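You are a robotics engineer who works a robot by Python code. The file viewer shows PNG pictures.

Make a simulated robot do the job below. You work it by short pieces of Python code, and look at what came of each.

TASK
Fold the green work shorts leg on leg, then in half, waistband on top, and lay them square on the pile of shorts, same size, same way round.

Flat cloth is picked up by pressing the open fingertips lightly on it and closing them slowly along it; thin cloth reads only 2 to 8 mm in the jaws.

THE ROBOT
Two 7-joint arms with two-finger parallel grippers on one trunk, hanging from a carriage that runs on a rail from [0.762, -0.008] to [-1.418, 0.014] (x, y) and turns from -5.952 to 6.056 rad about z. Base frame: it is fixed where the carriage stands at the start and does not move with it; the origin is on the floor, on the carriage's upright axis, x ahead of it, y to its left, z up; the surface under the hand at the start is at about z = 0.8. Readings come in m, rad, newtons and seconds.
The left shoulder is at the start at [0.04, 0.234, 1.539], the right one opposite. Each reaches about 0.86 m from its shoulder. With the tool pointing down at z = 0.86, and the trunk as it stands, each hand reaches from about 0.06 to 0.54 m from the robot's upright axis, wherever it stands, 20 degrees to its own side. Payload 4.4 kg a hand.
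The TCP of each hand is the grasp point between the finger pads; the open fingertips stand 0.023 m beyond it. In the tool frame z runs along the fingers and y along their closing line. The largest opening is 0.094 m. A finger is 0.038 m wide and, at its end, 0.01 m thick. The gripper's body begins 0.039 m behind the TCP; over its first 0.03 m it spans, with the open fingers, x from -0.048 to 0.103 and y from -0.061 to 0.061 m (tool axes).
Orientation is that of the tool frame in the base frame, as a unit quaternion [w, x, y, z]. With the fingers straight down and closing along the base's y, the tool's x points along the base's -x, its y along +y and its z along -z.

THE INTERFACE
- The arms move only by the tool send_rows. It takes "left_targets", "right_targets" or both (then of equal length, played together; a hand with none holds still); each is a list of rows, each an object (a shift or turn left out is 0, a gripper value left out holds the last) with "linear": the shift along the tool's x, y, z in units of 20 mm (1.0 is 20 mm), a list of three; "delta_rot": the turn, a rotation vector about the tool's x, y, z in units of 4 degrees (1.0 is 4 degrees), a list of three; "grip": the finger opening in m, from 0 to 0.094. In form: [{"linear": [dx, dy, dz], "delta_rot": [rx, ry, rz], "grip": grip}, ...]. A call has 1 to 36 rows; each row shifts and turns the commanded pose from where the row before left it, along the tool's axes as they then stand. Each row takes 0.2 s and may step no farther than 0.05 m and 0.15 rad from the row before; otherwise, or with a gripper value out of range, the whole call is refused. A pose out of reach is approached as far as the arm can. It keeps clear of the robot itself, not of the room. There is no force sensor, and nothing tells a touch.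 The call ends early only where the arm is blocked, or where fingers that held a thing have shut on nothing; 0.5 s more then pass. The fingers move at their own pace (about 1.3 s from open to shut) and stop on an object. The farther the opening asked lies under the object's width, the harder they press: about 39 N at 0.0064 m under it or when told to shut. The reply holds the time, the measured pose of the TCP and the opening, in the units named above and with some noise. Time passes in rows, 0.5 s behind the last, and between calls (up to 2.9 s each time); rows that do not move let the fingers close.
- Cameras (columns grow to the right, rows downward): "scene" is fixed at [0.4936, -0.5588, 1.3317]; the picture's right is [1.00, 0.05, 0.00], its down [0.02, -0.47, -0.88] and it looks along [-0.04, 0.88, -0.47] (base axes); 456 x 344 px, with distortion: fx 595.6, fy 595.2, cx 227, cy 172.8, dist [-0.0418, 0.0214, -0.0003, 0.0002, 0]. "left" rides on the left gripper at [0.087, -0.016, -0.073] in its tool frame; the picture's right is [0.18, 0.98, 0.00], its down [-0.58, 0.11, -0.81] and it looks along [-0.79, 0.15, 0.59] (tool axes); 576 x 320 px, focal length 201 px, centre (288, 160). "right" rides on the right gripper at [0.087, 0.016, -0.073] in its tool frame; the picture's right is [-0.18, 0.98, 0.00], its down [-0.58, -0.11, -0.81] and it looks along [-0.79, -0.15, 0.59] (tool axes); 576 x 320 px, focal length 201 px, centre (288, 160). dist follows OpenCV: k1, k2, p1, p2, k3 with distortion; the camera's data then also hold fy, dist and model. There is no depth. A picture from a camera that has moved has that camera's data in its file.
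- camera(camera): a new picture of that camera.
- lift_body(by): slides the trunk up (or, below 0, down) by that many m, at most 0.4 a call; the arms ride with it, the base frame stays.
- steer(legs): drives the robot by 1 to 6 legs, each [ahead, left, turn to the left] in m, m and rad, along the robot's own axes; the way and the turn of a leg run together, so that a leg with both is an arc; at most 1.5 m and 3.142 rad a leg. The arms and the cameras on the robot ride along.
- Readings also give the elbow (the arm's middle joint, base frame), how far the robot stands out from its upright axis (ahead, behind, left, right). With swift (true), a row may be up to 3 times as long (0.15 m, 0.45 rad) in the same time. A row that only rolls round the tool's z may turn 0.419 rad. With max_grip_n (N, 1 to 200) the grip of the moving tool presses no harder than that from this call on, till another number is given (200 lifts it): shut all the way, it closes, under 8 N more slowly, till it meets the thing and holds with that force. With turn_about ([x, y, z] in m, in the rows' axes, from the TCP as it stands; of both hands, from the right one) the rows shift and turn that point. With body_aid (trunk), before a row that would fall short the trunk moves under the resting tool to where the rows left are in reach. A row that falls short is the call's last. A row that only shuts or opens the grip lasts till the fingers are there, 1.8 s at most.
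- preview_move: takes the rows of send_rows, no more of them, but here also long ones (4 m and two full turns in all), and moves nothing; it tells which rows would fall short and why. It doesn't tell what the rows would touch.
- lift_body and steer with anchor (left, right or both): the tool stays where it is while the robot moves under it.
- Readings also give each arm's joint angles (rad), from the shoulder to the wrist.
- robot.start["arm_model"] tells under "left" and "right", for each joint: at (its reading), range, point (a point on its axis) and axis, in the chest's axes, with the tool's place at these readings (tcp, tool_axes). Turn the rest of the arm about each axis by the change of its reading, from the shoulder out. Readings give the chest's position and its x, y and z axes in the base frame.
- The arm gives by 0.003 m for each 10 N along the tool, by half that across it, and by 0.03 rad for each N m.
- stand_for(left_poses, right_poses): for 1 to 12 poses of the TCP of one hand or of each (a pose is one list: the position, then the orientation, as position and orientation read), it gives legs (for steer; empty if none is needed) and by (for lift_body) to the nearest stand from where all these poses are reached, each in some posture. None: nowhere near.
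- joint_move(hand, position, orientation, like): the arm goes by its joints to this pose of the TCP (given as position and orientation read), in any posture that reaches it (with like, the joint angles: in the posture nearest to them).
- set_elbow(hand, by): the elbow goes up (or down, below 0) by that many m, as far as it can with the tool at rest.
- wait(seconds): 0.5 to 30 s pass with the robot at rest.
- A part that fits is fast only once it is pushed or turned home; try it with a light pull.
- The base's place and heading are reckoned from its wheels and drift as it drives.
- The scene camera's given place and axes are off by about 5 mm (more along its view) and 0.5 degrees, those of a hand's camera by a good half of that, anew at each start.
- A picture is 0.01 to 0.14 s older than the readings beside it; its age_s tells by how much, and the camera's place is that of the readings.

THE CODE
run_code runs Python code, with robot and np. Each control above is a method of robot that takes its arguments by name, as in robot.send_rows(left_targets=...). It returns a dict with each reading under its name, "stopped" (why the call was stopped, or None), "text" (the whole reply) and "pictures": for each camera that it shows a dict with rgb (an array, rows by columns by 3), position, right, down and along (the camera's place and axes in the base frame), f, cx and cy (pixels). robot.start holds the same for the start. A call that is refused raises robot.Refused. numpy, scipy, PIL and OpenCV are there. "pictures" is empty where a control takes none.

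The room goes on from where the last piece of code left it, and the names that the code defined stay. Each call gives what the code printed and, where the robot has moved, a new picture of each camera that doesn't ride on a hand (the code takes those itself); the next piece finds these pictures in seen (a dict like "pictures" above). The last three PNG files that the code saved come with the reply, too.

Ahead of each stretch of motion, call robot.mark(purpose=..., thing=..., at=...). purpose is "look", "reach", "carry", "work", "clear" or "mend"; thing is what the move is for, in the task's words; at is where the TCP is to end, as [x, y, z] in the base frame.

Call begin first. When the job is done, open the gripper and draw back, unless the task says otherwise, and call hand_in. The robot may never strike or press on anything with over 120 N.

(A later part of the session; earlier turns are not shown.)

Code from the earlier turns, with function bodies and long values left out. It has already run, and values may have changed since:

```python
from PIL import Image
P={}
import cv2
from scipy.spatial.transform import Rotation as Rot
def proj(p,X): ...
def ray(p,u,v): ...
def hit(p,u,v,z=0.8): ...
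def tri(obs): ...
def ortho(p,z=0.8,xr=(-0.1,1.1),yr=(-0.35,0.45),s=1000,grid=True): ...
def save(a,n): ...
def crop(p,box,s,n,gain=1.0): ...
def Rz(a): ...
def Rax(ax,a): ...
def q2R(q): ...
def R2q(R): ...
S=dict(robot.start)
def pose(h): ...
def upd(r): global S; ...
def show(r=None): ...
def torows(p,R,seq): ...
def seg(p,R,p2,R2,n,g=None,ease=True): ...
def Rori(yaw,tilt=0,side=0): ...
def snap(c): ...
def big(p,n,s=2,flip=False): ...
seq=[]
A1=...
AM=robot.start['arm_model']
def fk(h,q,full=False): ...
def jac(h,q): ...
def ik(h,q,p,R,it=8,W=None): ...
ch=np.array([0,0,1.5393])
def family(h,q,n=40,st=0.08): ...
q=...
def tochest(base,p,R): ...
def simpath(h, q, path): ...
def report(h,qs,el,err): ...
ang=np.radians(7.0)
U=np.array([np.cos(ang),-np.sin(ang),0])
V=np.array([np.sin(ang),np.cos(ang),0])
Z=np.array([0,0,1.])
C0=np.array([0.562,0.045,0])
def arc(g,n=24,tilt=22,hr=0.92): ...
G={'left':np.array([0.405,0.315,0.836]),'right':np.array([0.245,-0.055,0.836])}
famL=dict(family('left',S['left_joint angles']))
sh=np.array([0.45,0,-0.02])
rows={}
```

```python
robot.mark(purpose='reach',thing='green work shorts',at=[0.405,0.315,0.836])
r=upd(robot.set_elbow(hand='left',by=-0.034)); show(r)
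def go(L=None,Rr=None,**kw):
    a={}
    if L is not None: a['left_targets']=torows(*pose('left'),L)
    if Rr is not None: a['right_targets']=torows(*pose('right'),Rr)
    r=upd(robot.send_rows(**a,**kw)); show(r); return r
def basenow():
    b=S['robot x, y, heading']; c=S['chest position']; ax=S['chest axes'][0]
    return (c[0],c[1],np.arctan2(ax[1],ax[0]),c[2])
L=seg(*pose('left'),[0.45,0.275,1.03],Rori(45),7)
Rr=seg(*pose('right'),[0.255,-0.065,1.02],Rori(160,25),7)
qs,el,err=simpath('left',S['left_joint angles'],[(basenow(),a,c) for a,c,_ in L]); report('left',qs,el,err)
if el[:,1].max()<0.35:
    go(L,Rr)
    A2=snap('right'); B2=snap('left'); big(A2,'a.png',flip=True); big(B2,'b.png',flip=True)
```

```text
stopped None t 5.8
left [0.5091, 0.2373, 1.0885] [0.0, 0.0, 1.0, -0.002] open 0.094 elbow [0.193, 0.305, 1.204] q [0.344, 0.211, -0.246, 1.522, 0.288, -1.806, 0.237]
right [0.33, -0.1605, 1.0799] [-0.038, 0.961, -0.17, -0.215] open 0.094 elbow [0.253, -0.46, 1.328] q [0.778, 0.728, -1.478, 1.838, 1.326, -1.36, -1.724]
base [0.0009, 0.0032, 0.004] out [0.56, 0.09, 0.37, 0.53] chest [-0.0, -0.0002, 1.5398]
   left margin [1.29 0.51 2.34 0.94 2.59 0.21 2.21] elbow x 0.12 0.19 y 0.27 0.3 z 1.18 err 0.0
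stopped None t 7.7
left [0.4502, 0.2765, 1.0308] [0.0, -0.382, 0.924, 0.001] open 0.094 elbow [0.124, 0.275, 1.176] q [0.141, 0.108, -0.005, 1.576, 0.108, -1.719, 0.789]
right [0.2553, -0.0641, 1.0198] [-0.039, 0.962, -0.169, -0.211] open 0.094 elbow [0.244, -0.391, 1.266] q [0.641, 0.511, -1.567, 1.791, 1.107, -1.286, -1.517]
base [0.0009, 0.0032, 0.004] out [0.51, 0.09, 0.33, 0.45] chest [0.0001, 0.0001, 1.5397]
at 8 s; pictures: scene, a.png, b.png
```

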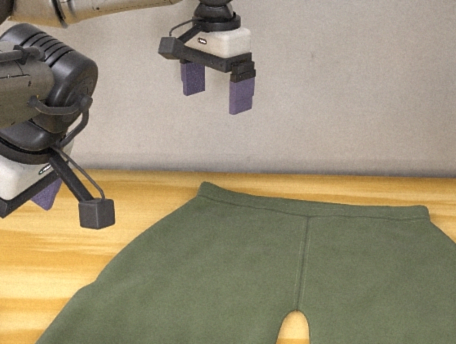

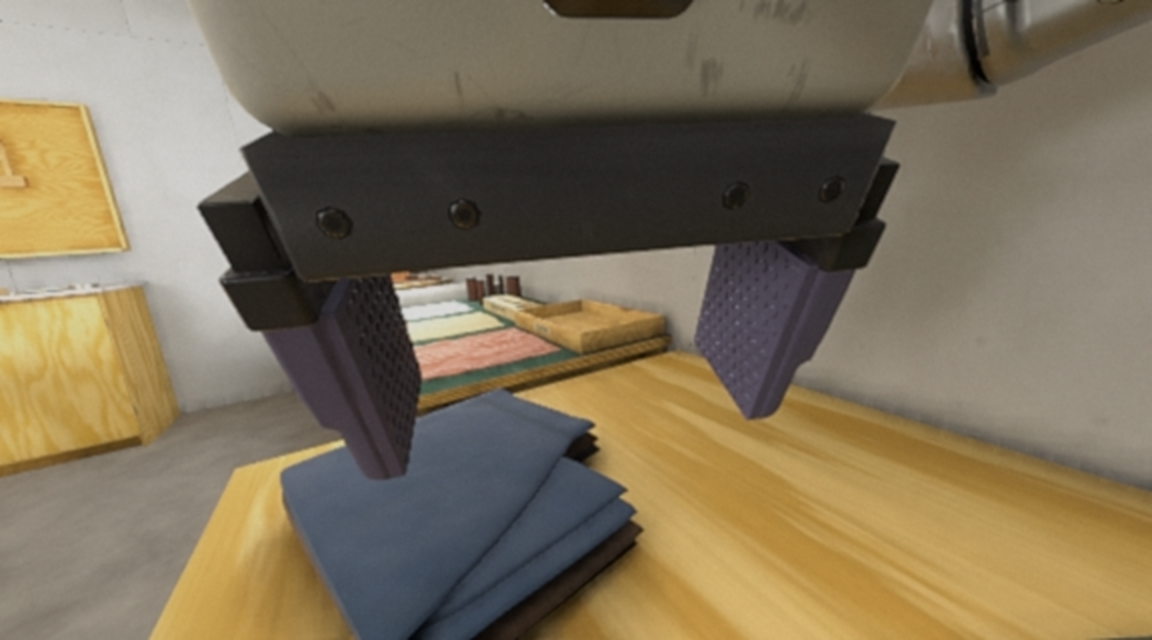

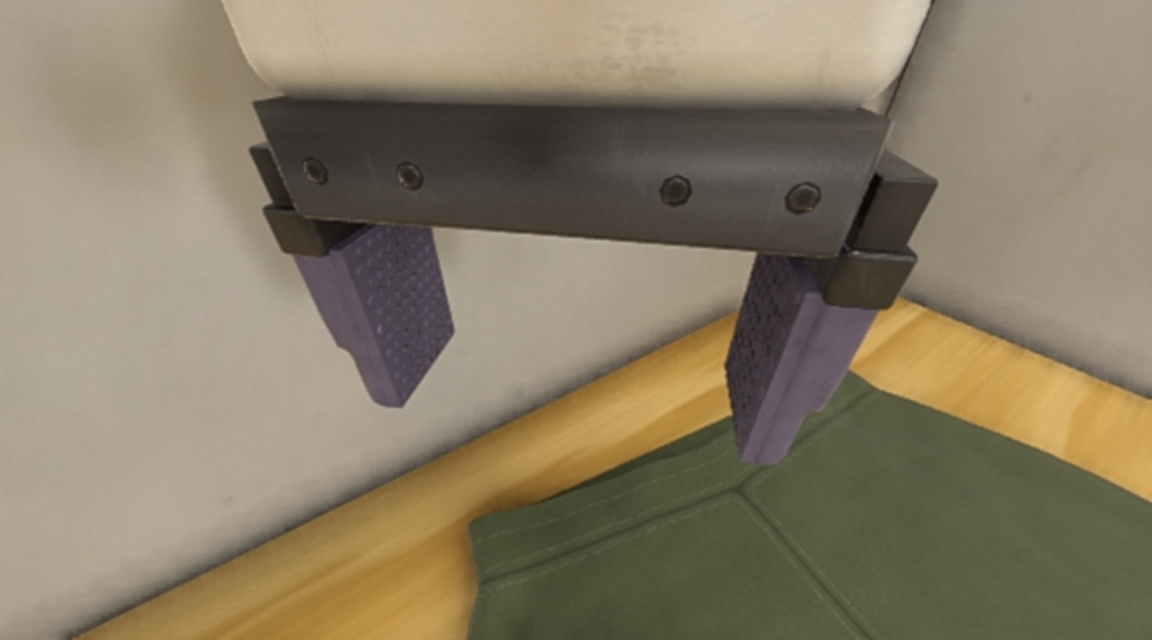

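```python
def fcrop(p,box,s,n,gain=1.4,flip=True):
    a=p['rgb'][::-1,::-1] if flip else p['rgb']
    a=np.clip(255*(a/255.)**0.8*gain,0,255).astype('u1')
    im=Image.fromarray(np.ascontiguousarray(a)).crop(box); im.resize((im.width*s,im.height*s),Image.BICUBIC).save(n)
def unflip(box,s,x,y):  # pixel in enlarged flipped crop -> raw pixel (index coordinates)
    return 575-(box[0]+(x+.5)/s-.5), 319-(box[1]+(y+.5)/s-.5)
bx1=(160,185,360,320); bx2=(130,185,330,320)
fcrop(A1,bx1,6,'a.png',1.25); fcrop(A2,bx2,6,'b.png',1.25)
print(A1['position'],A2['position'])
```

```text
[ 0.4295 -0.2131  1.1093] [ 0.3549 -0.1169  1.0503]
at 8 s; pictures: a.png, b.png
```

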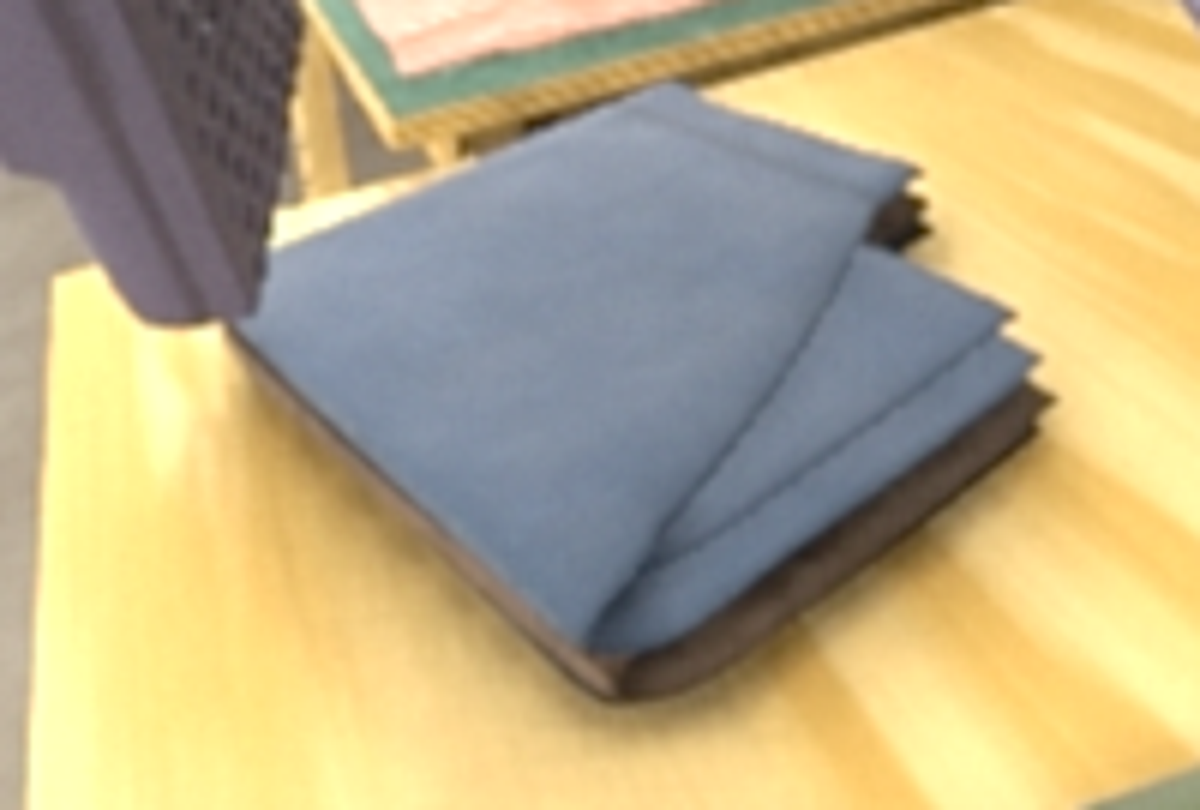

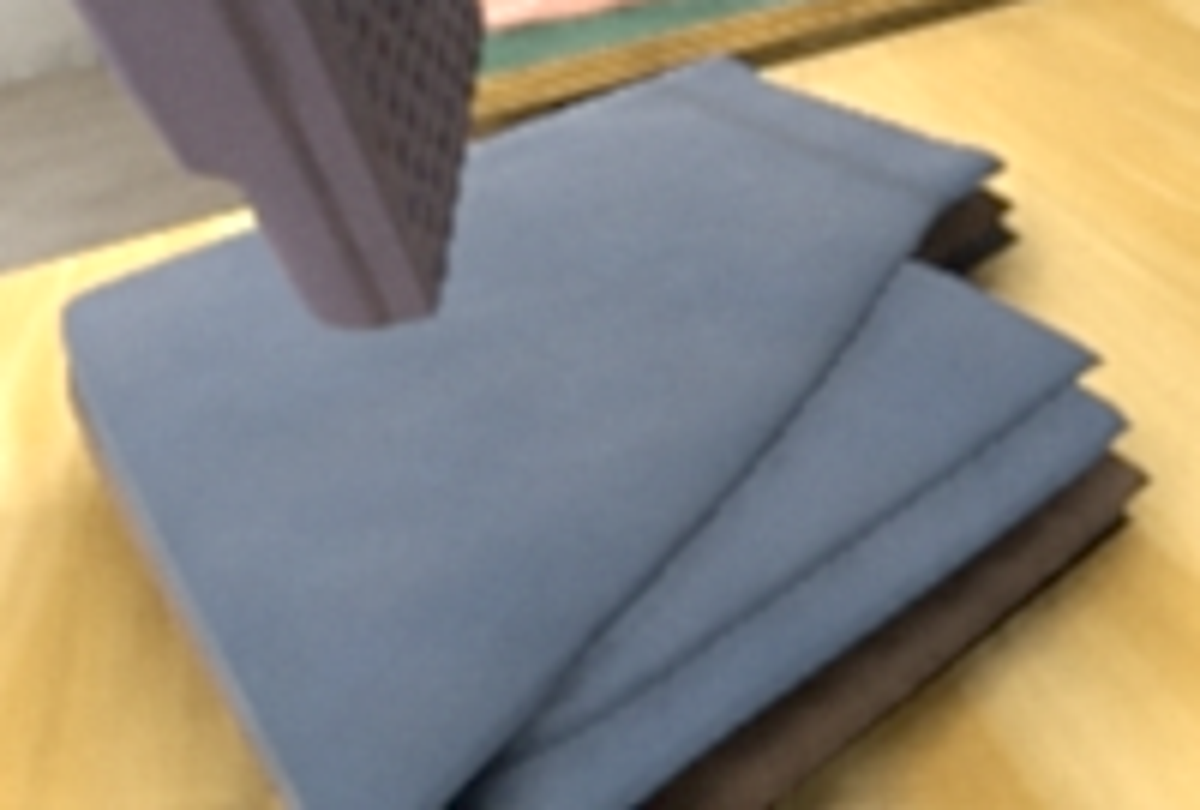

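```python
pts={'waist seat':((672,82),(726,56)),'waist outer':((922,170),(1005,161)),'hem top':((1019,315),(1104,360)),'hem low':((1044,358),(1131,425)),
'brown hem':((1059,400),(1150,480)),'brown hem low':((1043,428),(1131,516)),'brown waist':((927,203),(1012,206)),'brown waist low':((934,230),(1020,237))}
for k,(a,b) in pts.items():
    X,e=tri([(A1,*unflip(bx1,6,*a)),(A2,*unflip(bx2,6,*b))]); print(k,X.round(4),e)
X,e=tri([(A1,*unflip(bx1,6,50,277)),(A2,575-235/2,319-468/2)]); print('table corner',X.round(4),e)
for z in (0.85,0.86,0.87):
    print(z,'fold outer',hit(A1,*unflip(bx1,6,586,645),z).round(3),'fold mid',hit(A1,*unflip(bx1,6,240,325),z).round(3),'fold seat',hit(A2,*unflip(bx2,6,65,310),z).round(3))
print('bottom corner',hit(A1,*unflip(bx1,6,622,701),0.815).round(3))
```

```text
waist seat [-0.2026  0.055   0.8325] [array([-0., -0.]), array([-0.,  0.])]
waist outer [-0.0188  0.1042  0.8328] [array([-0. ,  0.1]), array([-0. , -0.1])]
hem top [0.1008 0.0616 0.8321] [array([-0.1, -0.2]), array([0.1, 0.3])]
hem low [0.1285 0.0495 0.8338] [array([-0.2, -0.2]), array([0.2, 0.3])]
brown hem [0.1324 0.0522 0.8181] [array([-0.1, -0.1]), array([0.1, 0.1])]
brown hem low [0.1245 0.0511 0.802 ] [array([-0.1, -0.1]), array([0.1, 0.2])]
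brown waist [-0.0168  0.1048  0.8151] [array([-0. , -0.2]), array([0. , 0.3])]
brown waist low [-0.0126  0.1049  0.803 ] [array([-0.,  0.]), array([-0.,  0.])]
table corner [-0.2565 -0.2785  0.7977] [array([ 0. , -0.3]), array([-0.1,  0.3])]
0.85 fold outer [ 0.167 -0.141  0.85 ] fold mid [-0.051 -0.201  0.85 ] fold seat [-0.088 -0.203  0.85 ]
0.86 fold outer [ 0.177 -0.144  0.86 ] fold mid [-0.032 -0.202  0.86 ] fold seat [-0.066 -0.199  0.86 ]
0.87 fold outer [ 0.187 -0.147  0.87 ] fold mid [-0.014 -0.202  0.87 ] fold seat [-0.044 -0.194  0.87 ]
bottom corner [ 0.154 -0.13   0.815]
at 8 s; pictures: none, as the robot has not moved
```

```python
L=seg(*pose('left'),[0.41,0.31,0.91],Rori(83),13,g=0.06)
Rr=seg(*pose('right'),[0.245,-0.085,0.91],Rori(83),13,g=0.06)
b0=basenow(); b1=(0.45,0,0,b0[3])
for h,sq in(('left',L),('right',Rr)):
    path=[(b0,a,c) for a,c,_ in sq]+[(tuple(np.array(b0)+(np.array(b1)-b0)*t),sq[-1][0],sq[-1][1]) for t in np.linspace(0,1,15)]+[(b1,G[h]-[0,0,0.012],Rori(83))]+[(b1,a-[0,0,0.012],c) for a,c in arc(G[h])]
    qs,el,err=simpath(h,S[h+'_joint angles'],path); report(h,qs,el,err)
print(max(np.linalg.norm(r['delta_rot']) for r in torows(*pose('right'),Rr))*np.radians(4))
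go(L,Rr)
A3=snap('right'); B3=snap('left'); big(A3,'a.png',flip=True); big(B3,'b.png',flip=True); S3=snap('scene')
```

```text
left margin [0.19 0.28 2.25 0.4  2.58 0.23 1.64] elbow x 0.1 0.58 y 0.2 0.27 z 1.16 err 0.0
   right margin [0.74 0.29 0.89 0.03 1.79 0.15 1.55] elbow x 0.14 0.72 y -0.41 -0.17 z 1.19 err 0.0078
0.13470816480097986
stopped None t 10.8
left [0.4101, 0.3097, 0.9098] [0.001, -0.663, 0.748, 0.0] open 0.0601 elbow [0.105, 0.242, 1.17] q [0.093, 0.002, 0.225, 1.272, -0.019, -1.36, 1.23]
right [0.245, -0.0864, 0.9096] [0.0, -0.662, 0.75, 0.0] open 0.0601 elbow [0.136, -0.366, 1.201] q [0.257, 0.44, -1.349, 1.607, 0.367, -1.251, -0.209]
base [0.0009, 0.0032, 0.004] out [0.46, 0.09, 0.36, 0.44] chest [0.0001, 0.0, 1.5397]
at 11 s; pictures: scene, a.png, b.png
```

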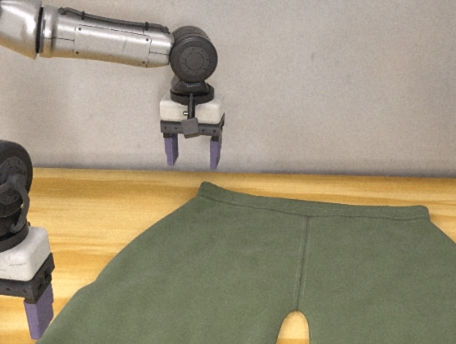

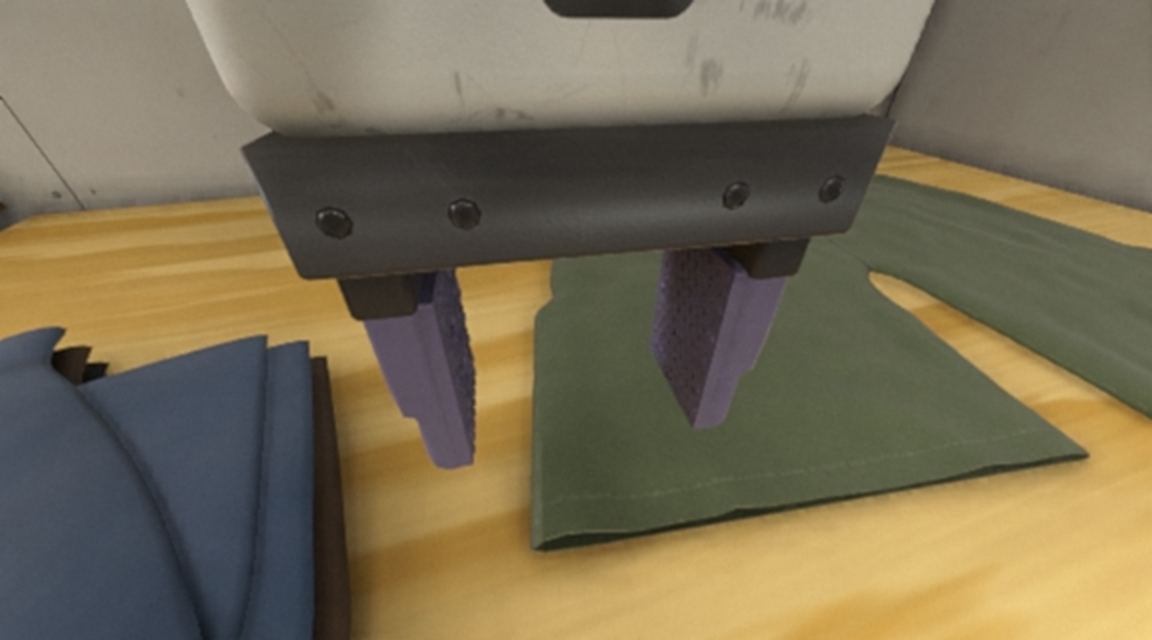

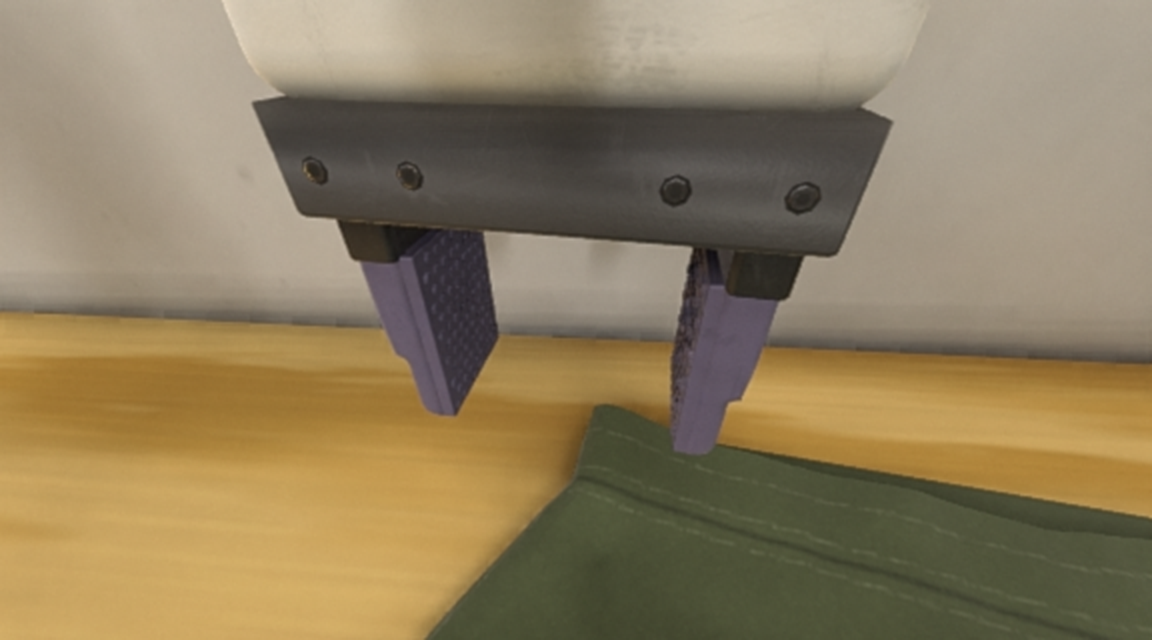

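```python
show()
def patches(items,n,half=12,s=10,cols=6):
    tiles=[]
    for name,p,u,v in items:
        u0,v0=int(round(u)),int(round(v))
        a=np.pad(p['rgb'],((half,half),(half,half),(0,0)))[v0:v0+2*half+1,u0:u0+2*half+1]
        a=np.clip(255*(a/255.)**0.7,0,255).astype('u1')
        t=cv2.resize(a,None,fx=s,fy=s,interpolation=cv2.INTER_CUBIC)
        c=(int((u-u0+half+.5)*s),int((v-v0+half+.5)*s)); cv2.circle(t,c,2,(255,0,0),-1)
        cv2.putText(t,name,(2,12),0,0.42,(255,255,255),1); t[:,-1]=0; t[-1]=0; tiles.append(t)
    while len(tiles)%cols: tiles.append(np.zeros_like(tiles[0]))
    save(np.vstack([np.hstack(tiles[i:i+cols]) for i in range(0,len(tiles),cols)]),n)
IM={'S':S3,'L0':P['left'],'R0':P['right'],'A1':A1,'A2':A2,'A3':A3,'B2':B2,'B3':B3}
def F(x,y): return (575-((x+.5)/2-.5),319-((y+.5)/2-.5))
def N(x,y): return ((x+.5)/2-.5,(y+.5)/2-.5)
OBS={'crotch':{'S':(297.5,310.5),'L0':N(312,27),'R0':N(890,46),'A3':F(869,272)},
'T':{'S':(309,216.5),'L0':N(598,126),'B2':F(741,488)},
'farwaist':{'S':(426,206),'L0':N(585,283),'R0':N(1062,238)},
'nearwaist':{'S':(204,181),'B2':F(470,522),'B3':F(596,405)},
'nearwb':{'S':(198.5,194),'B2':F(480,585),'B3':F(577,477)},
'farhem':{'L0':N(176,259),'R0':N(623,312)},
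'farin':{'L0':N(119,1),'R0':N(638,105)},
'nearin':{'R0':N(647,9),'A3':F(1089,456)},
'tc1':{'L0':N(172,320),'R0':N(575,368)},
'tc2':{'L0':N(632,366),'R0':N(1044,329),'B2':F(901,296),'A3':F(889,146)},
'hemtop':{'A1':unflip(bx1,6,1019,315),'A2':unflip(bx2,6,1104,360),'A3':F(268,335)},
'hemlow':{'A1':unflip(bx1,6,1044,358),'A2':unflip(bx2,6,1131,425),'A3':F(308,341)},
'bwaist':{'A1':unflip(bx1,6,922,170),'A2':unflip(bx2,6,1005,161),'A3':F(67,328)},
}
patches([(k+' '+c,IM[c],*uv) for k,o in OBS.items() for c,uv in o.items()],'a.png',half=10,s=9,cols=7)
for k,o in OBS.items():
    X,e=tri([(IM[c],*uv) for c,uv in o.items()]); print(k,X.round(4),e)
```

```text
stopped None t 10.8
left [0.4101, 0.3097, 0.9098] [0.001, -0.663, 0.748, 0.0] open 0.0601 elbow [0.105, 0.242, 1.17] q [0.093, 0.002, 0.225, 1.272, -0.019, -1.36, 1.23]
right [0.245, -0.0864, 0.9096] [0.0, -0.662, 0.75, 0.0] open 0.0601 elbow [0.136, -0.366, 1.201] q [0.257, 0.44, -1.349, 1.607, 0.367, -1.251, -0.209]
base [0.0009, 0.0032, 0.004] out [0.46, 0.09, 0.36, 0.44] chest [0.0001, 0.0, 1.5397]
crotch [0.5619 0.0464 0.8093] [array([2.8, 1.1]), array([-0.5, -4. ]), array([0. , 0.1]), array([-0.5,  1.6])]
T [0.5934 0.2686 0.8214] [array([ 2.6, -1.9]), array([-0.8, -1. ]), array([ 1.8, -1.8])]
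farwaist [0.7862 0.2976 0.8266] [array([ 1.2, -0.7]), array([-0.2, -1.3]), array([0.6, 0.3])]
nearwaist [0.4156 0.3526 0.8339] [array([ 2.1, -0.3]), array([ 1.4, -1.9]), array([1.3, 0.6])]
nearwb [0.4078 0.3171 0.8274] [array([ 1.5, -0.1]), array([ 0.3, -0.7]), array([2.2, 0.4])]
farhem [ 0.8358 -0.1795  0.8256] [array([ 0.2, -1. ]), array([0.1, 0.9])]
farin [ 0.6025 -0.1383  0.7468] [array([-0.1, -0.4]), array([0. , 0.3])]
nearin [ 0.5069 -0.1321  0.8058] [array([-0.5,  0.1]), array([0.9, 0.6])]
tc1 [ 0.9935 -0.2752  0.8137] [array([ 0.2, -0.7]), array([0. , 0.6])]
tc2 [0.9384 0.3559 0.8415] [array([-15. ,  -4.3]), array([-5.4, -1.9]), array([21.3,  6.5]), array([-1.4,  8. ])]
hemtop [0.1045 0.0588 0.8357] [array([-0.2,  0.1]), array([0.3, 0.5]), array([-0.6, -0.5])]
hemlow [0.1253 0.052  0.8313] [array([-0.1, -0.1]), array([0.2, 0.7]), array([-0.6, -0.5])]
bwaist [-0.0074  0.0969  0.8397] [array([-0.2,  0.1]), array([ 0.2, -0. ]), array([-0.1, -0.2])]
at 11 s; pictures: a.png
```

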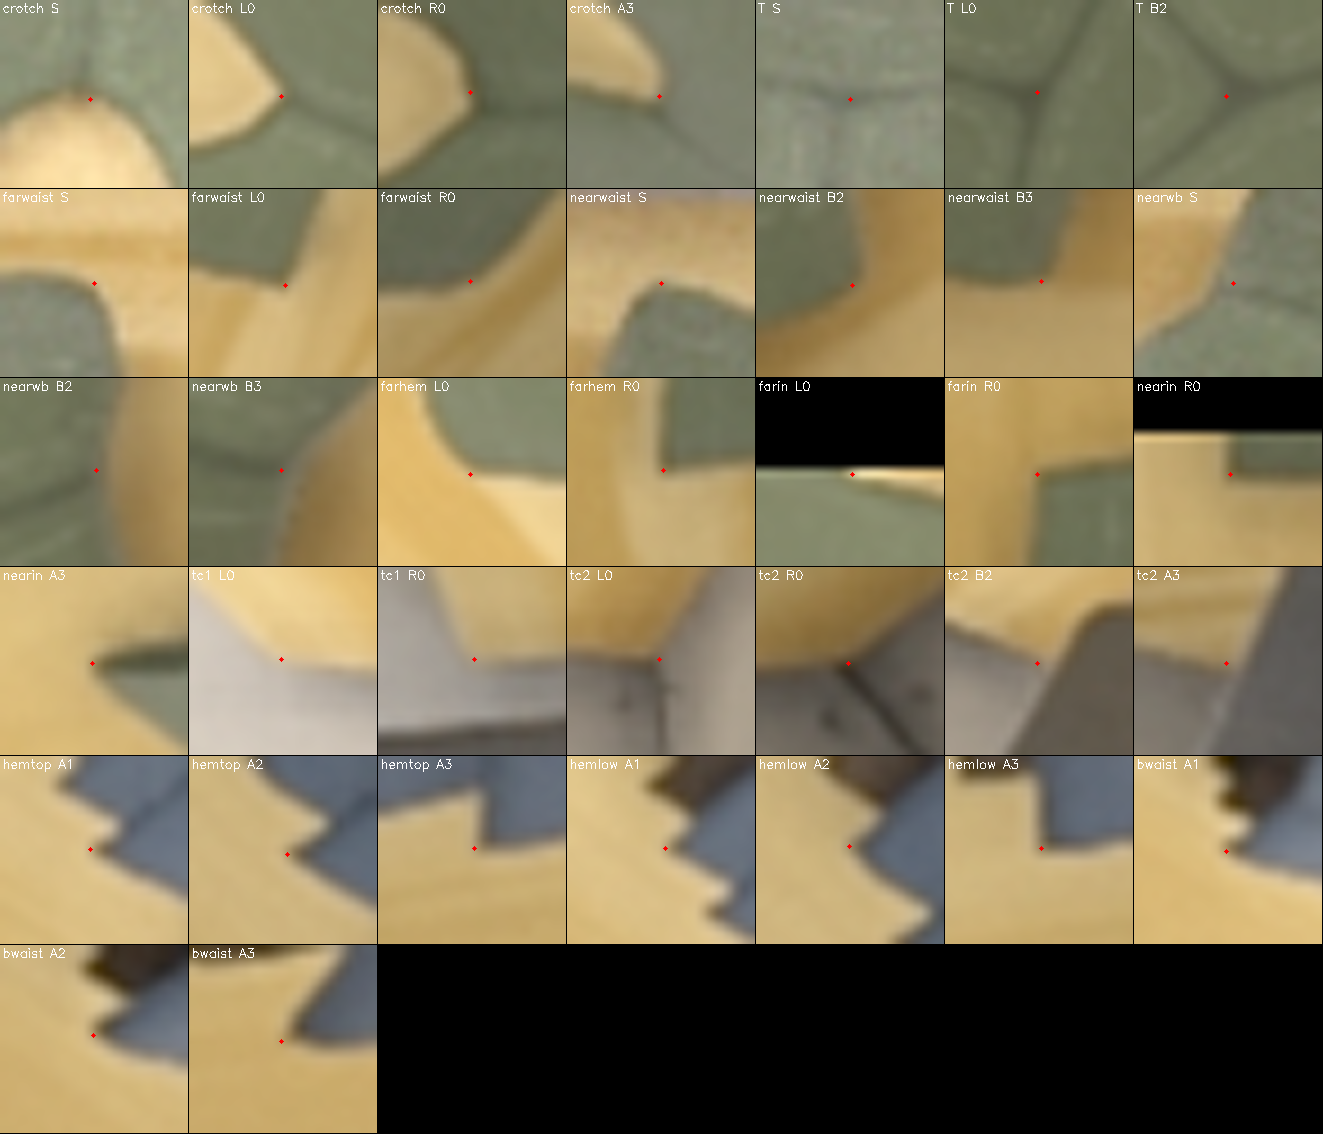

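```python
from scipy.optimize import least_squares
from scipy.ndimage import map_coordinates, gaussian_filter
OBS.pop('farin'); OBS['tc2'].pop('B2'); OBS['tc2'].pop('A3')
OBS['crotch']={'S':(296.8,309.8),'L0':(156.2,13.4),'R0':(445.0,24.3),'A3':(OBS['crotch']['A3'][0],OBS['crotch']['A3'][1]+1.2)}
OBS['T']={'S':(308.5,216.3),'L0':(OBS['T']['L0'][0]-.7,OBS['T']['L0'][1]+.3),'B2':(OBS['T']['B2'][0]+1.3,OBS['T']['B2'][1]+.3)}
CAM={'S':0,'L0':1,'B2':1,'B3':1,'R0':2,'A1':2,'A2':2,'A3':2}
def corr(p,c):
    q=dict(p); M=np.stack([p['right'],p['down'],p['along']],1); M=Rot.from_matrix(M).as_matrix() if np.linalg.det(M)>0 else M
    q['position']=p['position']+M@c[3:]; M=M@cv2.Rodrigues(np.array(c[:3],float))[0]
    q['right'],q['down'],q['along']=M.T; return q
def edgepts(p,A,B,n=40,w=7):
    lab=cv2.cvtColor(p['rgb'],cv2.COLOR_RGB2LAB).astype(float); b=gaussian_filter(lab[...,2]-128,0.6); a=lab[...,1]-128
    out=[]
    for t in np.linspace(0.03,0.97,n):
        X=A+(B-A)*t; u,v=map(float,proj(p,X)); u2,v2=map(float,proj(p,X+(B-A)*1e-3))
        d=np.array([u2-u,v2-v]); 
        if not(w<u<p['rgb'].shape[1]-w and w<v<p['rgb'].shape[0]-w) or np.linalg.norm(d)==0: continue
        d/=np.linalg.norm(d); nn=np.array([-d[1],d[0]]); s=np.arange(-w,w+.01,.25)
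        pr=map_coordinates(b,[v+s*nn[1],u+s*nn[0]],order=1); Lp=map_coordinates(lab[...,0],[v+s*nn[1],u+s*nn[0]],order=1)
        lo,hi=sorted([pr[:4].mean(),pr[-4:].mean()])
        if hi<30 or lo>16 or lo<1 or Lp.min()<85: continue
        g=np.abs(np.gradient(pr)); i=g.argmax(); m=slice(max(i-6,0),i+7); s0=(g[m]*s[m]).sum()/g[m].sum()
        out.append((u+s0*nn[0],v+s0*nn[1]))
    return out
zt=0.806; xl,xr_,yf,yb=-0.245,1.005,-0.277,0.432
ED={'back':(np.array([xl,yb,zt]),np.array([xr_,yb,zt])),'front':(np.array([xl,yf,zt]),np.array([xr_,yf,zt])),'right':(np.array([xr_,yf,zt]),np.array([xr_,yb,zt]))}
EP=[(c,e,uv) for c in IM for e in ED for uv in edgepts(IM[c],*ED[e],n=60,w=9)]
from collections import Counter; print(Counter((c,e) for c,e,_ in EP))
names=list(OBS); X0=np.array([tri([(IM[c],*uv) for c,uv in OBS[k].items()])[0] for k in names])
cnt=Counter((c,e) for c,e,_ in EP)
def res(x,det=False):
    cs=x[:18].reshape(3,6); zt,yf,yb,xr_,th=x[18:23]; X=x[23:].reshape(-1,3)
    Q={c:corr(IM[c],cs[CAM[c]]) for c in IM}; r=[]; info={}
    for k,Xk in zip(names,X):
        for c,uv in OBS[k].items():
            e=np.array(proj(Q[c],Xk))-uv; r+=list(e/0.7); info[k,c]=e.round(1)
    ex=np.array([np.cos(th),np.sin(th),0]); ey=np.array([-np.sin(th),np.cos(th),0])
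    LN={'back':(ey*yb+[0,0,zt],ex),'front':(ey*yf+[0,0,zt],ex),'right':(ex*xr_+[0,0,zt],ey)}
    for c,e,uv in EP:
        a,d=LN[e]; nrm=np.cross(a-Q[c]['position'],d); nrm/=np.linalg.norm(nrm)
        v=ray(Q[c],*uv)@nrm*Q[c]['f']; r.append(v/0.5/np.sqrt(max(cnt[c,e]/3,1))); info.setdefault((e,c),[]).append(v)
    r+=list((X[names.index('tc1')]-(ex*xr_+ey*yf+[0,0,zt]))/0.002)+list((X[names.index('tc2')]-(ex*xr_+ey*yb+[0,0,zt]))/0.002)
    r+=list((cs/np.array([[.006]*3+[.004,.004,.008],[.004]*3+[.002]*3,[.004]*3+[.002]*3])).ravel())
    return info if det else np.array(r)
x0=np.r_[np.zeros(18),zt,yf,yb,xr_,0,X0.ravel()]
sol=least_squares(res,x0,loss='soft_l1',x_scale=0.003)
CS=sol.x[:18].reshape(3,6); print(np.degrees(CS[:,:3]).round(2),(CS[:,3:]*1000).round(1)); print('table',sol.x[18:23].round(4))
print('sd z',np.sqrt(np.linalg.inv(sol.jac.T@sol.jac)[18,18]))
for k,X in zip(names,sol.x[23:].reshape(-1,3)): print(k,X.round(4))
print({k:(np.round(np.mean(v),1),np.round(np.std(v),1)) if isinstance(v,list) else v.tolist() for k,v in res(sol.x,True).items()})
```

```text
Counter({('L0', 'right'): 38, ('S', 'back'): 37, ('R0', 'front'): 25, ('B3', 'back'): 23, ('A1', 'back'): 18, ('L0', 'back'): 17, ('B2', 'right'): 17, ('A2', 'back'): 16, ('B2', 'back'): 15, ('A1', 'front'): 14, ('A3', 'right'): 14, ('L0', 'front'): 12, ('A2', 'front'): 11, ('A3', 'back'): 10})
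[[-0.18 -0.02 -0.02]
 [ 0.02  0.19  0.17]
 [ 0.03 -0.27  0.04]] [[ 7.  -0.7 -7.1]
 [-1.  -1.7  0.7]
 [-0.3  1.2  0.2]]
table [ 0.8051 -0.2738  0.4404  1.0084 -0.0108]
sd z 0.00223545520697322
crotch [0.5661 0.047  0.8078]
T [0.5976 0.2706 0.8146]
farwaist [0.7948 0.3011 0.8202]
nearwaist [0.4175 0.3556 0.8281]
nearwb [0.4096 0.3178 0.8234]
farhem [ 0.8409 -0.1826  0.82  ]
nearin [ 0.507  -0.1335  0.8077]
tc1 [ 1.0054 -0.2835  0.8048]
tc2 [1.0128 0.4305 0.8058]
hemtop [0.1057 0.0606 0.8363]
hemlow [0.1266 0.0536 0.8319]
bwaist [-0.0063  0.0995  0.8396]
{('crotch', 'S'): [0.7, -0.2], ('crotch', 'L0'): [-0.2, -0.2], ('crotch', 'R0'): [0.3, -0.2], ('crotch', 'A3'): [-0.1, -0.4], ('T', 'S'): [0.6, -0.5], ('T', 'L0'): [-0.0, 0.1], ('T', 'B2'): [0.3, -1.0], ('farwaist', 'S'): [-0.1, -0.0], ('farwaist', 'L0'): [0.1, -0.0], ('farwaist', 'R0'): [-0.1, 0.2], ('nearwaist', 'S'): [-0.3, 0.3], ('nearwaist', 'B2'): [0.1, -0.4], ('nearwaist', 'B3'): [-0.4, 0.4], ('nearwb', 'S'): [-1.1, 0.2], ('nearwb', 'B2'): [-1.5, 0.4], ('nearwb', 'B3'): [0.3, 0.0], ('farhem', 'L0'): [0.0, -0.2], ('farhem', 'R0'): [0.0, 0.2], ('nearin', 'R0'): [-0.2, 0.0], ('nearin', 'A3'): [0.1, 0.1], ('tc1', 'L0'): [0.0, 0.2], ('tc1', 'R0'): [-0.6, -0.0], ('tc2', 'L0'): [-0.2, 0.2], ('tc2', 'R0'): [-0.2, -0.3], ('hemtop', 'A1'): [-0.1, -0.0], ('hemtop', 'A2'): [0.1, 0.2], ('hemtop', 'A3'): [-0.1, -0.1], ('hemlow', 'A1'): [0.1, -0.2], ('hemlow', 'A2'): [-0.0, 0.4], ('hemlow', 'A3'): [-0.1, -0.1], ('bwaist', 'A1'): [-0.2, -0.1], ('bwaist', 'A2'): [0.0, -0.3], ('bwaist', 'A3'): [0.1, 0.1], ('back', 'S'): (np.float64(-0.0), np.float64(0.3)), ('back', 'L0'): (np.float64(0.1), np.float64(0.2)), ('front', 'L0'): (np.float64(0.0), np.float64(0.1)), ('right', 'L0'): (np.float64(-0.0), np.float64(0.2)), ('front', 'R0'): (np.float64(0.1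), np.float64(0.2)), ('back', 'A1'): (np.float64(-0.0), np.float64(0.1)), ('front', 'A1'): (np.float64(0.1), np.float64(0.2)), ('back', 'A2'): (np.float64(0.1), np.float64(0.1)), ('front', 'A2'): (np.float64(-0.2), np.float64(0.1)), ('back', 'A3'): (np.float64(0.0), np.float64(0.1)), ('right', 'A3'): (np.float64(-0.0), np.float64(0.1)), ('back', 'B2'): (np.float64(0.0), np.float64(0.2)), ('right', 'B2'): (np.float64(0.1), np.float64(0.1)), ('back', 'B3'): (np.float64(-0.0), np.float64(0.2))}
at 11 s; pictures: none, as the robot has not moved
```

```python
CI={'scene':0,'left':1,'right':2}
def csnap(c): return corr(snap(c),CS[CI[c]])
Q={c:corr(IM[c],CS[CAM[c]]) for c in IM}
kw=dict(xr=(0.1,1.0),yr=(-0.3,0.45),s=700)
save(np.vstack([np.hstack([ortho(Q['S'],0.812,**kw),ortho(Q['A3'],0.812,**kw)]),np.hstack([ortho(Q['L0'],0.812,**kw),ortho(Q['R0'],0.812,**kw)])]),'a.png')
for z in(0.806,0.812): print(z,'near hem corner',hit(Q['A3'],*F(533,545),z).round(4),'edge',hit(Q['A3'],*F(533,420),z).round(4),hit(Q['A3'],*F(536,320),z).round(4))
for z in(0.812,0.82): print(z,'seam',hit(Q['B3'],*F(577,477),z).round(4),hit(Q['B3'],*F(425,638),z).round(4))
fcrop(A3,(240,200,420,300),7,'b.png',1.3)
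```

```text
0.806 near hem corner [ 0.2285 -0.0885  0.806 ] edge [ 0.2437 -0.0234  0.806 ] [0.2672 0.0675 0.806 ]
0.812 near hem corner [ 0.2282 -0.0912  0.812 ] edge [ 0.2429 -0.0283  0.812 ] [0.2656 0.0595 0.812 ]
0.812 seam [0.4094 0.3249 0.812 ] [0.361  0.2609 0.812 ]
0.82 seam [0.4097 0.3199 0.82  ] [0.3636 0.2589 0.82  ]
at 11 s; pictures: a.png, b.png
```

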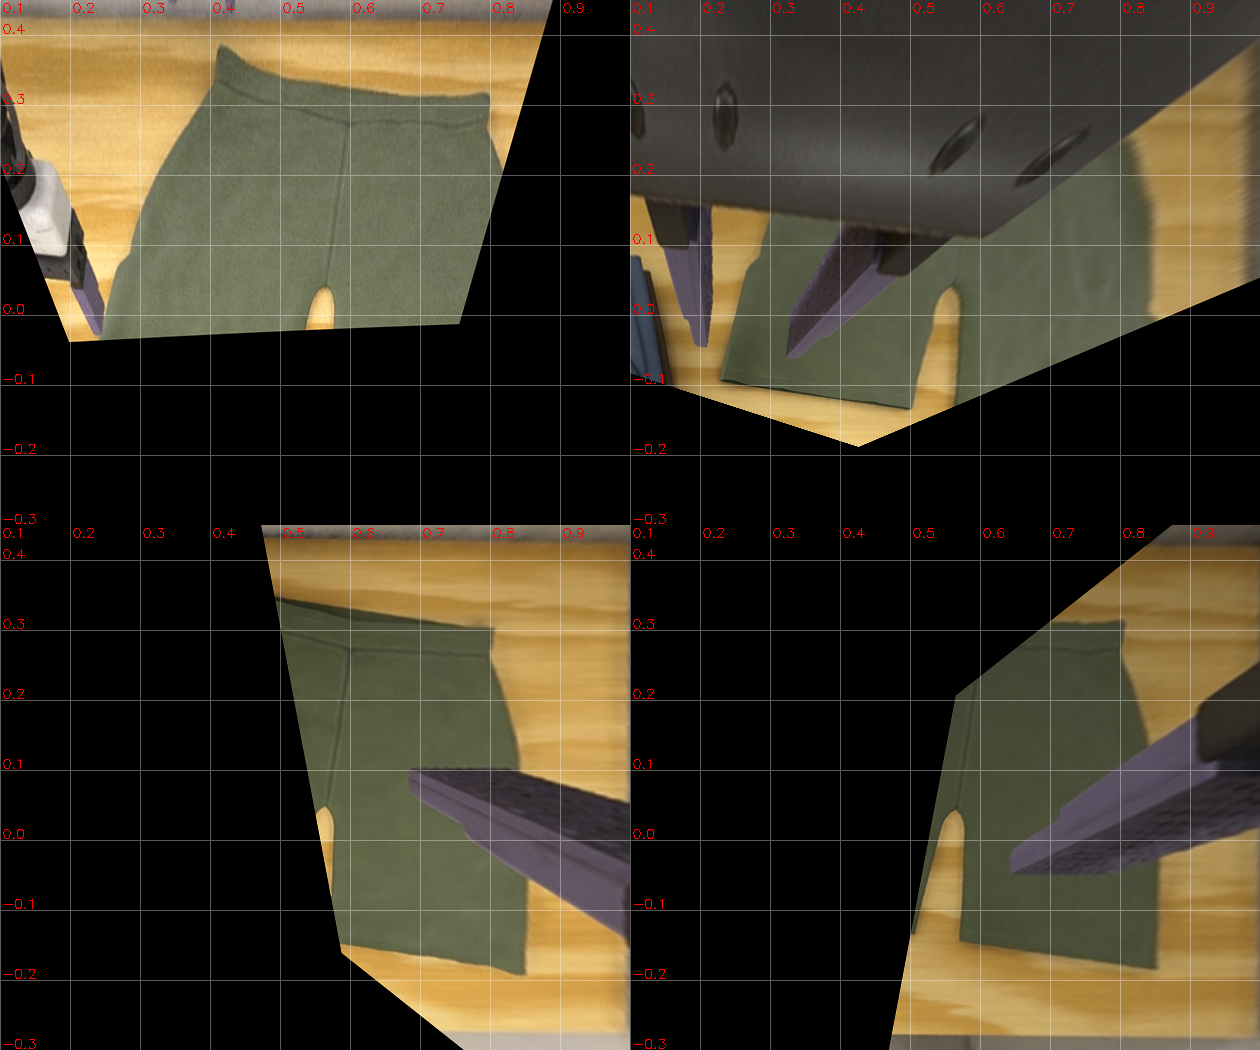

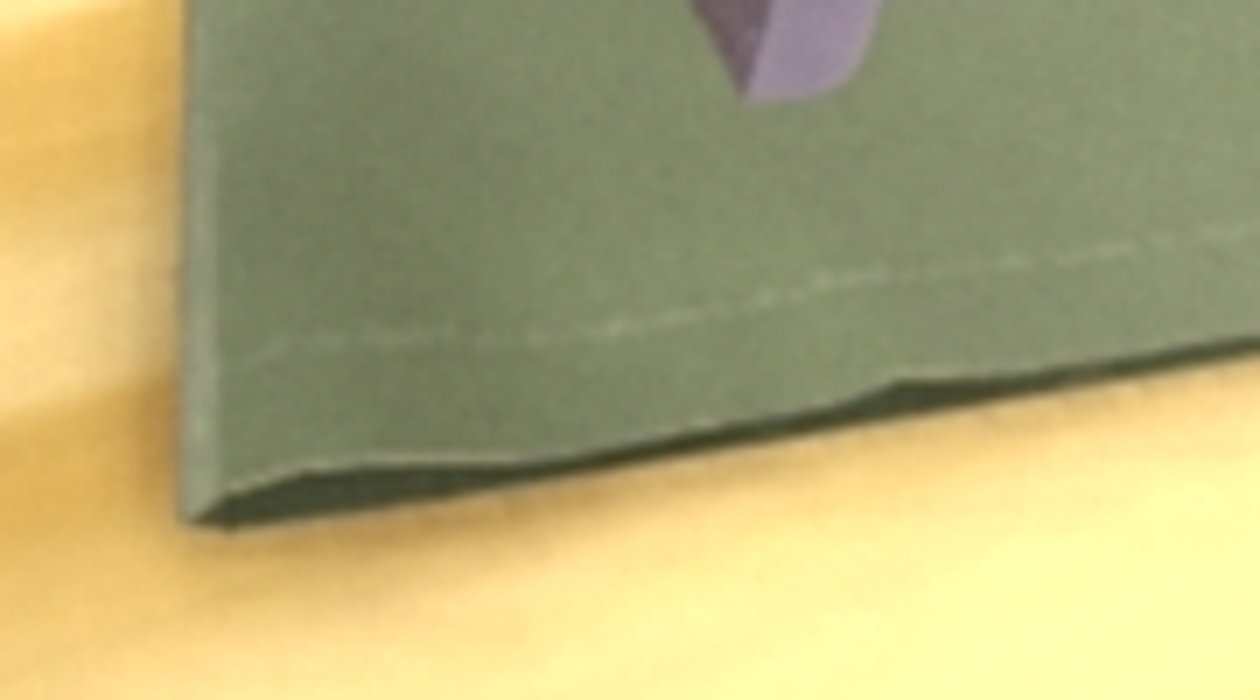

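```python
ang=np.radians(8.4); U=np.array([np.cos(ang),-np.sin(ang),0]); V=np.array([np.sin(ang),np.cos(ang),0])
C0=np.array([0.5645,0.047,0]); ZT=0.805
EDGE={'left':np.array([0.412,0.329,ZT]),'right':np.array([0.2355,-0.060,ZT])}
YAW={'left':81.6,'right':79.0}
def tcp_from_tip(tip,R): return np.array(tip)-0.023*R[:,2]
def arc1(h,tip0,tip1,n=26,tilt=32,hr=0.95):
    c=(tip0+tip1)/2; a=(tip1-tip0)/2; rad=np.linalg.norm(a[:2]); out=[]
    for t in np.linspace(0,1,n+1)[1:]:
        s=0.7*t+0.3*t*t*(3-2*t)
        R=Rax(V,tilt*s**1.5)@Rori(YAW[h]+2*(81.6-YAW[h])*s)
        tip=c-a*np.cos(np.pi*s)+rad*hr*np.sin(np.pi*s)*Z
        out.append((tcp_from_tip(tip,R),R,None))
    return out
for b,tz in [(0.45,1.539),(0.48,1.539),(0.50,1.539),(0.47,1.52)]:
    print(b,tz)
    for h in('left','right'):
        b0=basenow(); b1=(b,0,0,tz); p,R=pose(h)
        t0=EDGE[h]+0.04*U; t1=t0-2*((t0-C0)@U)*U+[0,0,0.012]
        path=[(tuple(np.array(b0)+(np.array(b1)-b0)*t),p,R) for t in np.linspace(0,1,15)]+[(b1,EDGE[h]+0.015*U+[0,0,0.023],Rori(YAW[h]))]+[(b1,a,c) for a,c,_ in arc1(h,t0,t1)]
        qs,el,err=simpath(h,S[h+'_joint angles'],path); report(h,qs,el,err); print('      q4 min/max',qs[:,3].min().round(2),qs[:,3].max().round(2),t1.round(3))
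```

```text
0.45 1.539
   left margin [0.19 0.3  2.25 0.48 2.58 0.22 1.65] elbow x 0.1 0.6 y 0.2 0.24 z 1.16 err 0.0
      q4 min/max 0.79 2.03 [0.752 0.279 0.817]
   right margin [0.73 0.4  0.9  0.14 1.85 0.23 1.72] elbow x 0.14 0.71 y -0.43 -0.21 z 1.2 err 0.0039
      q4 min/max 0.26 2.37 [ 0.809 -0.145  0.817]
0.48 1.539
   left margin [0.14 0.3  2.25 0.46 2.55 0.24 1.66] elbow x 0.1 0.59 y 0.2 0.24 z 1.16 err 0.0
      q4 min/max 0.92 2.05 [0.752 0.279 0.817]
   right margin [0.69 0.53 0.89 0.13 1.88 0.24 1.88] elbow x 0.14 0.7 y -0.43 -0.25 z 1.2 err 0.0
      q4 min/max 0.58 2.38 [ 0.809 -0.145  0.817]
0.5 1.539
   left margin [0.11 0.3  2.25 0.45 2.52 0.25 1.67] elbow x 0.1 0.59 y 0.2 0.24 z 1.16 err 0.0
      q4 min/max 1.0 2.06 [0.752 0.279 0.817]
   right margin [0.66 0.58 0.87 0.12 1.89 0.24 1.95] elbow x 0.14 0.7 y -0.43 -0.27 z 1.2 err 0.0
      q4 min/max 0.72 2.39 [ 0.809 -0.145  0.817]
0.47 1.52
   left margin [0.12 0.29 2.25 0.4  2.56 0.17 1.67] elbow x 0.1 0.58 y 0.2 0.24 z 1.14 err 0.0
      q4 min/max 1.01 2.11 [0.752 0.279 0.817]
   right margin [0.7  0.57 0.87 0.08 1.9  0.17 1.93] elbow x 0.14 0.69 y -0.43 -0.27 z 1.18 err 0.0
      q4 min/max 0.7 2.44 [ 0.809 -0.145  0.817]
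at 11 s; pictures: none, as the robot has not moved
```

```python
robot.mark(purpose='reach',thing='green work shorts',at=[0.25,-0.062,0.83])
r=upd(robot.steer(legs=[[0.48,0,0]],anchor='both')); show(r); print(r['text'][-300:])
A4=csnap('right'); B4=csnap('left'); big(A4,'a.png',flip=True); big(B4,'b.png',flip=True)
print(A4['position'],Q['A3']['position'],B4['position'],Q['B3']['position'])
```

```text
stopped None t 20.8
left [0.4066, 0.3101, 0.9096] [0.001, -0.663, 0.749, 0.0] open 0.0601 elbow [0.216, 0.202, 1.315] q [-1.007, -0.101, 0.328, 1.792, 0.305, -0.82, 0.976]
right [0.2406, -0.0852, 0.9101] [-0.001, -0.663, 0.749, -0.002] open 0.0601 elbow [0.357, -0.352, 1.219] q [-0.45, 0.391, -1.698, 1.459, -0.538, -1.19, 0.476]
base [0.4793, -0.0038, 0.0] out [0.27, 0.34, 0.37, 0.42] chest [0.4764, -0.0043, 1.5397]
38, -1.19, 0.476]
right_elbow: [0.357, -0.352, 1.219]
trunk travel left (down, up): [-0.677, 0.093]
robot x, y, heading: [0.4793, -0.0038, 0.0]
stands out: [0.27, 0.34, 0.37, 0.42]
chest position: [0.4764, -0.0043, 1.5397]
chest axes: [[1.0, 0.0, 0.0001], [0.0, 1.0, 0.0001], [-0.0001, -0.0001, 1.0]]
[ 0.21593728 -0.16853152  0.98499807] [ 0.22033902 -0.17013669  0.98420185] [0.41219011 0.21855459 0.98175028] [0.41579141 0.21825617 0.9819507 ]
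at 21 s; pictures: scene, a.png, b.png
```

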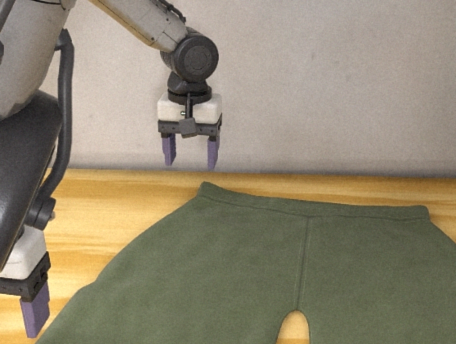

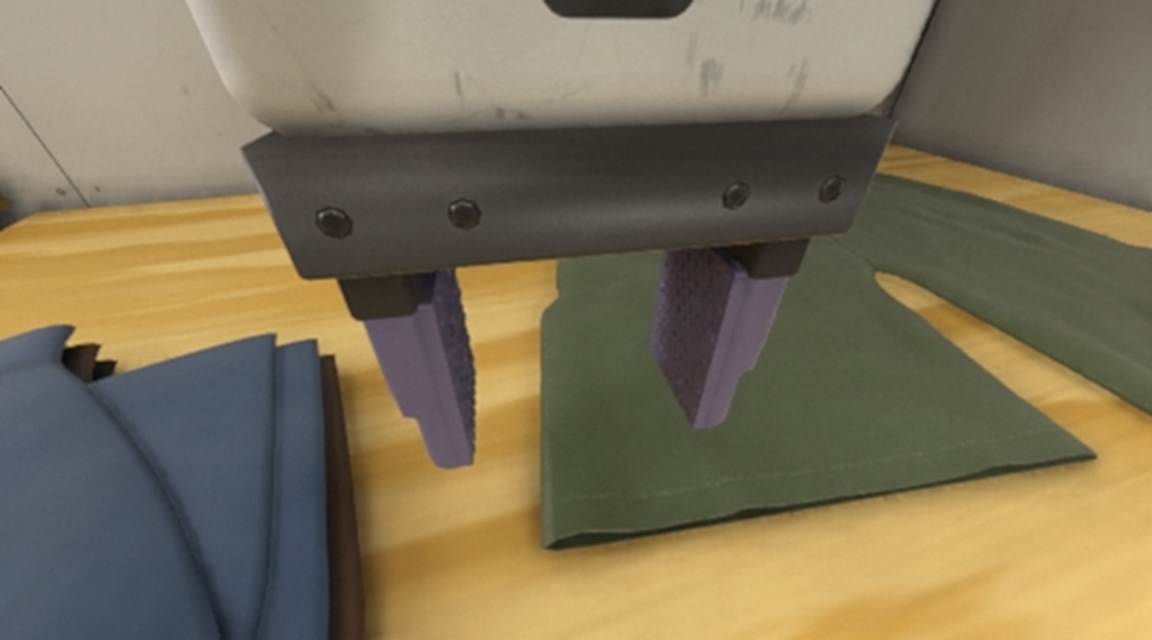

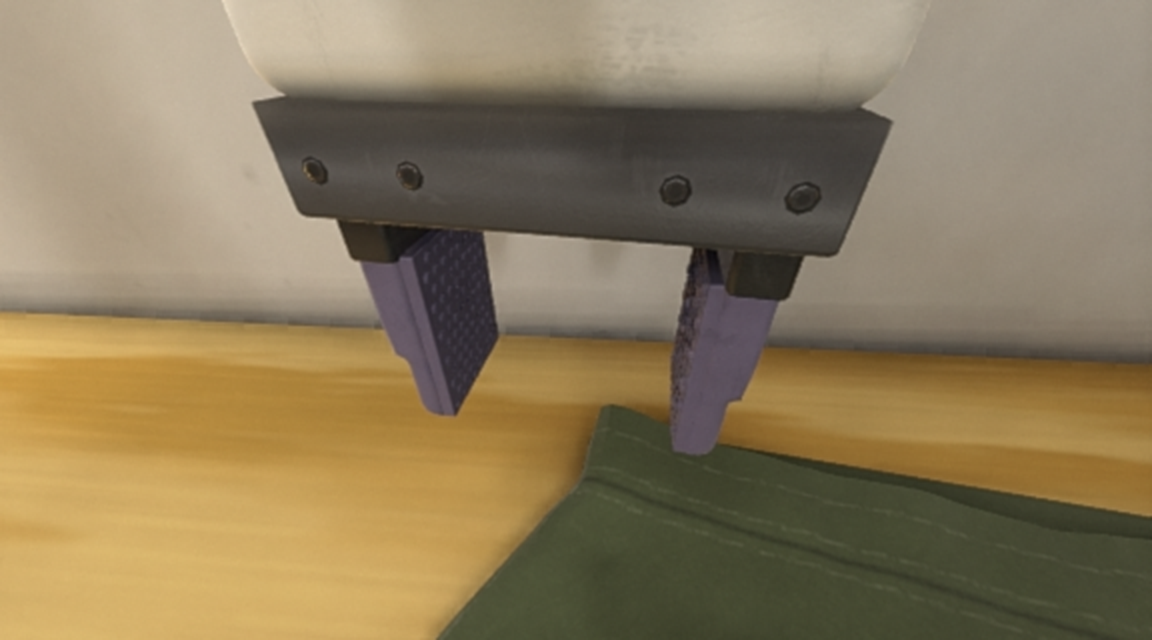

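```python
print(hit(A4,*F(543,545),0.81).round(4),hit(B4,*F(582,477),0.823).round(4))
CMD={h:pose(h) for h in('left','right')}
def go(L=None,Rr=None,quiet=False,**kw):
    a={}
    if L is not None: a['left_targets']=torows(*CMD['left'],L)
    if Rr is not None: a['right_targets']=torows(*CMD['right'],Rr)
    r=upd(robot.send_rows(**a,**kw))
    for h,sq in(('left',L),('right',Rr)):
        if sq is not None: CMD[h]=(np.array(sq[-1][0],float),sq[-1][1])
    if not quiet or r['stopped']: show(r)
    for h in('left','right'):
        p,R=pose(h); print(h,'meas-cmd mm',((p-CMD[h][0])*1000).round(1),'deg',np.degrees(Rot.from_matrix(R@CMD[h][1].T).as_rotvec()).round(2),'open',S[h+'_opening'])
    return r
sq={}
for h in('left','right'):
    tip=EDGE[h]+0.019*U+[0,0,0.007]; p,R=CMD[h]; tg=tip+[0,0,0.023]; out=[]; n=7
    for i in range(1,n+1):
        t=i/n; sxy=1-(1-min(1,t*1.4))**2; sz=t*t*(3-2*t)*0.5+0.5*(1-(1-t)**2)
        out.append((np.r_[p[:2]+(tg-p)[:2]*sxy,p[2]+(tg-p)[2]*sz],R@Rot.from_rotvec(Rot.from_matrix(R.T@Rori(YAW[h])).as_rotvec()*sxy).as_matrix(),0.052))
    sq[h]=out
go(sq['left'],sq['right'])
A5=csnap('right'); B5=csnap('left'); big(A5,'a.png',flip=True); big(B5,'b.png',flip=True)
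```

```text
[ 0.2278 -0.0907  0.81  ] [0.4085 0.3183 0.823 ]
stopped None t 22.6
left [0.431, 0.3256, 0.8348] [0.001, -0.653, 0.758, -0.001] open 0.0519 elbow [0.265, 0.227, 1.261] q [-0.813, -0.035, 0.318, 1.491, 0.318, -0.719, 0.935]
right [0.2543, -0.0628, 0.8349] [0.001, -0.635, 0.772, -0.001] open 0.0519 elbow [0.364, -0.294, 1.201] q [-0.417, 0.23, -1.635, 1.112, -0.529, -0.981, 0.576]
base [0.4793, -0.0038, 0.0] out [0.27, 0.29, 0.38, 0.36] chest [0.4764, -0.0043, 1.5397]
left meas-cmd mm [ 0.2 -0.6 -0.2] deg [-0.01 -0.16 -0.11] open 0.0519
right meas-cmd mm [ 0.  -0.  -0.1] deg [-0.02 -0.16 -0.12] open 0.0519
at 23 s; pictures: scene, a.png, b.png
```

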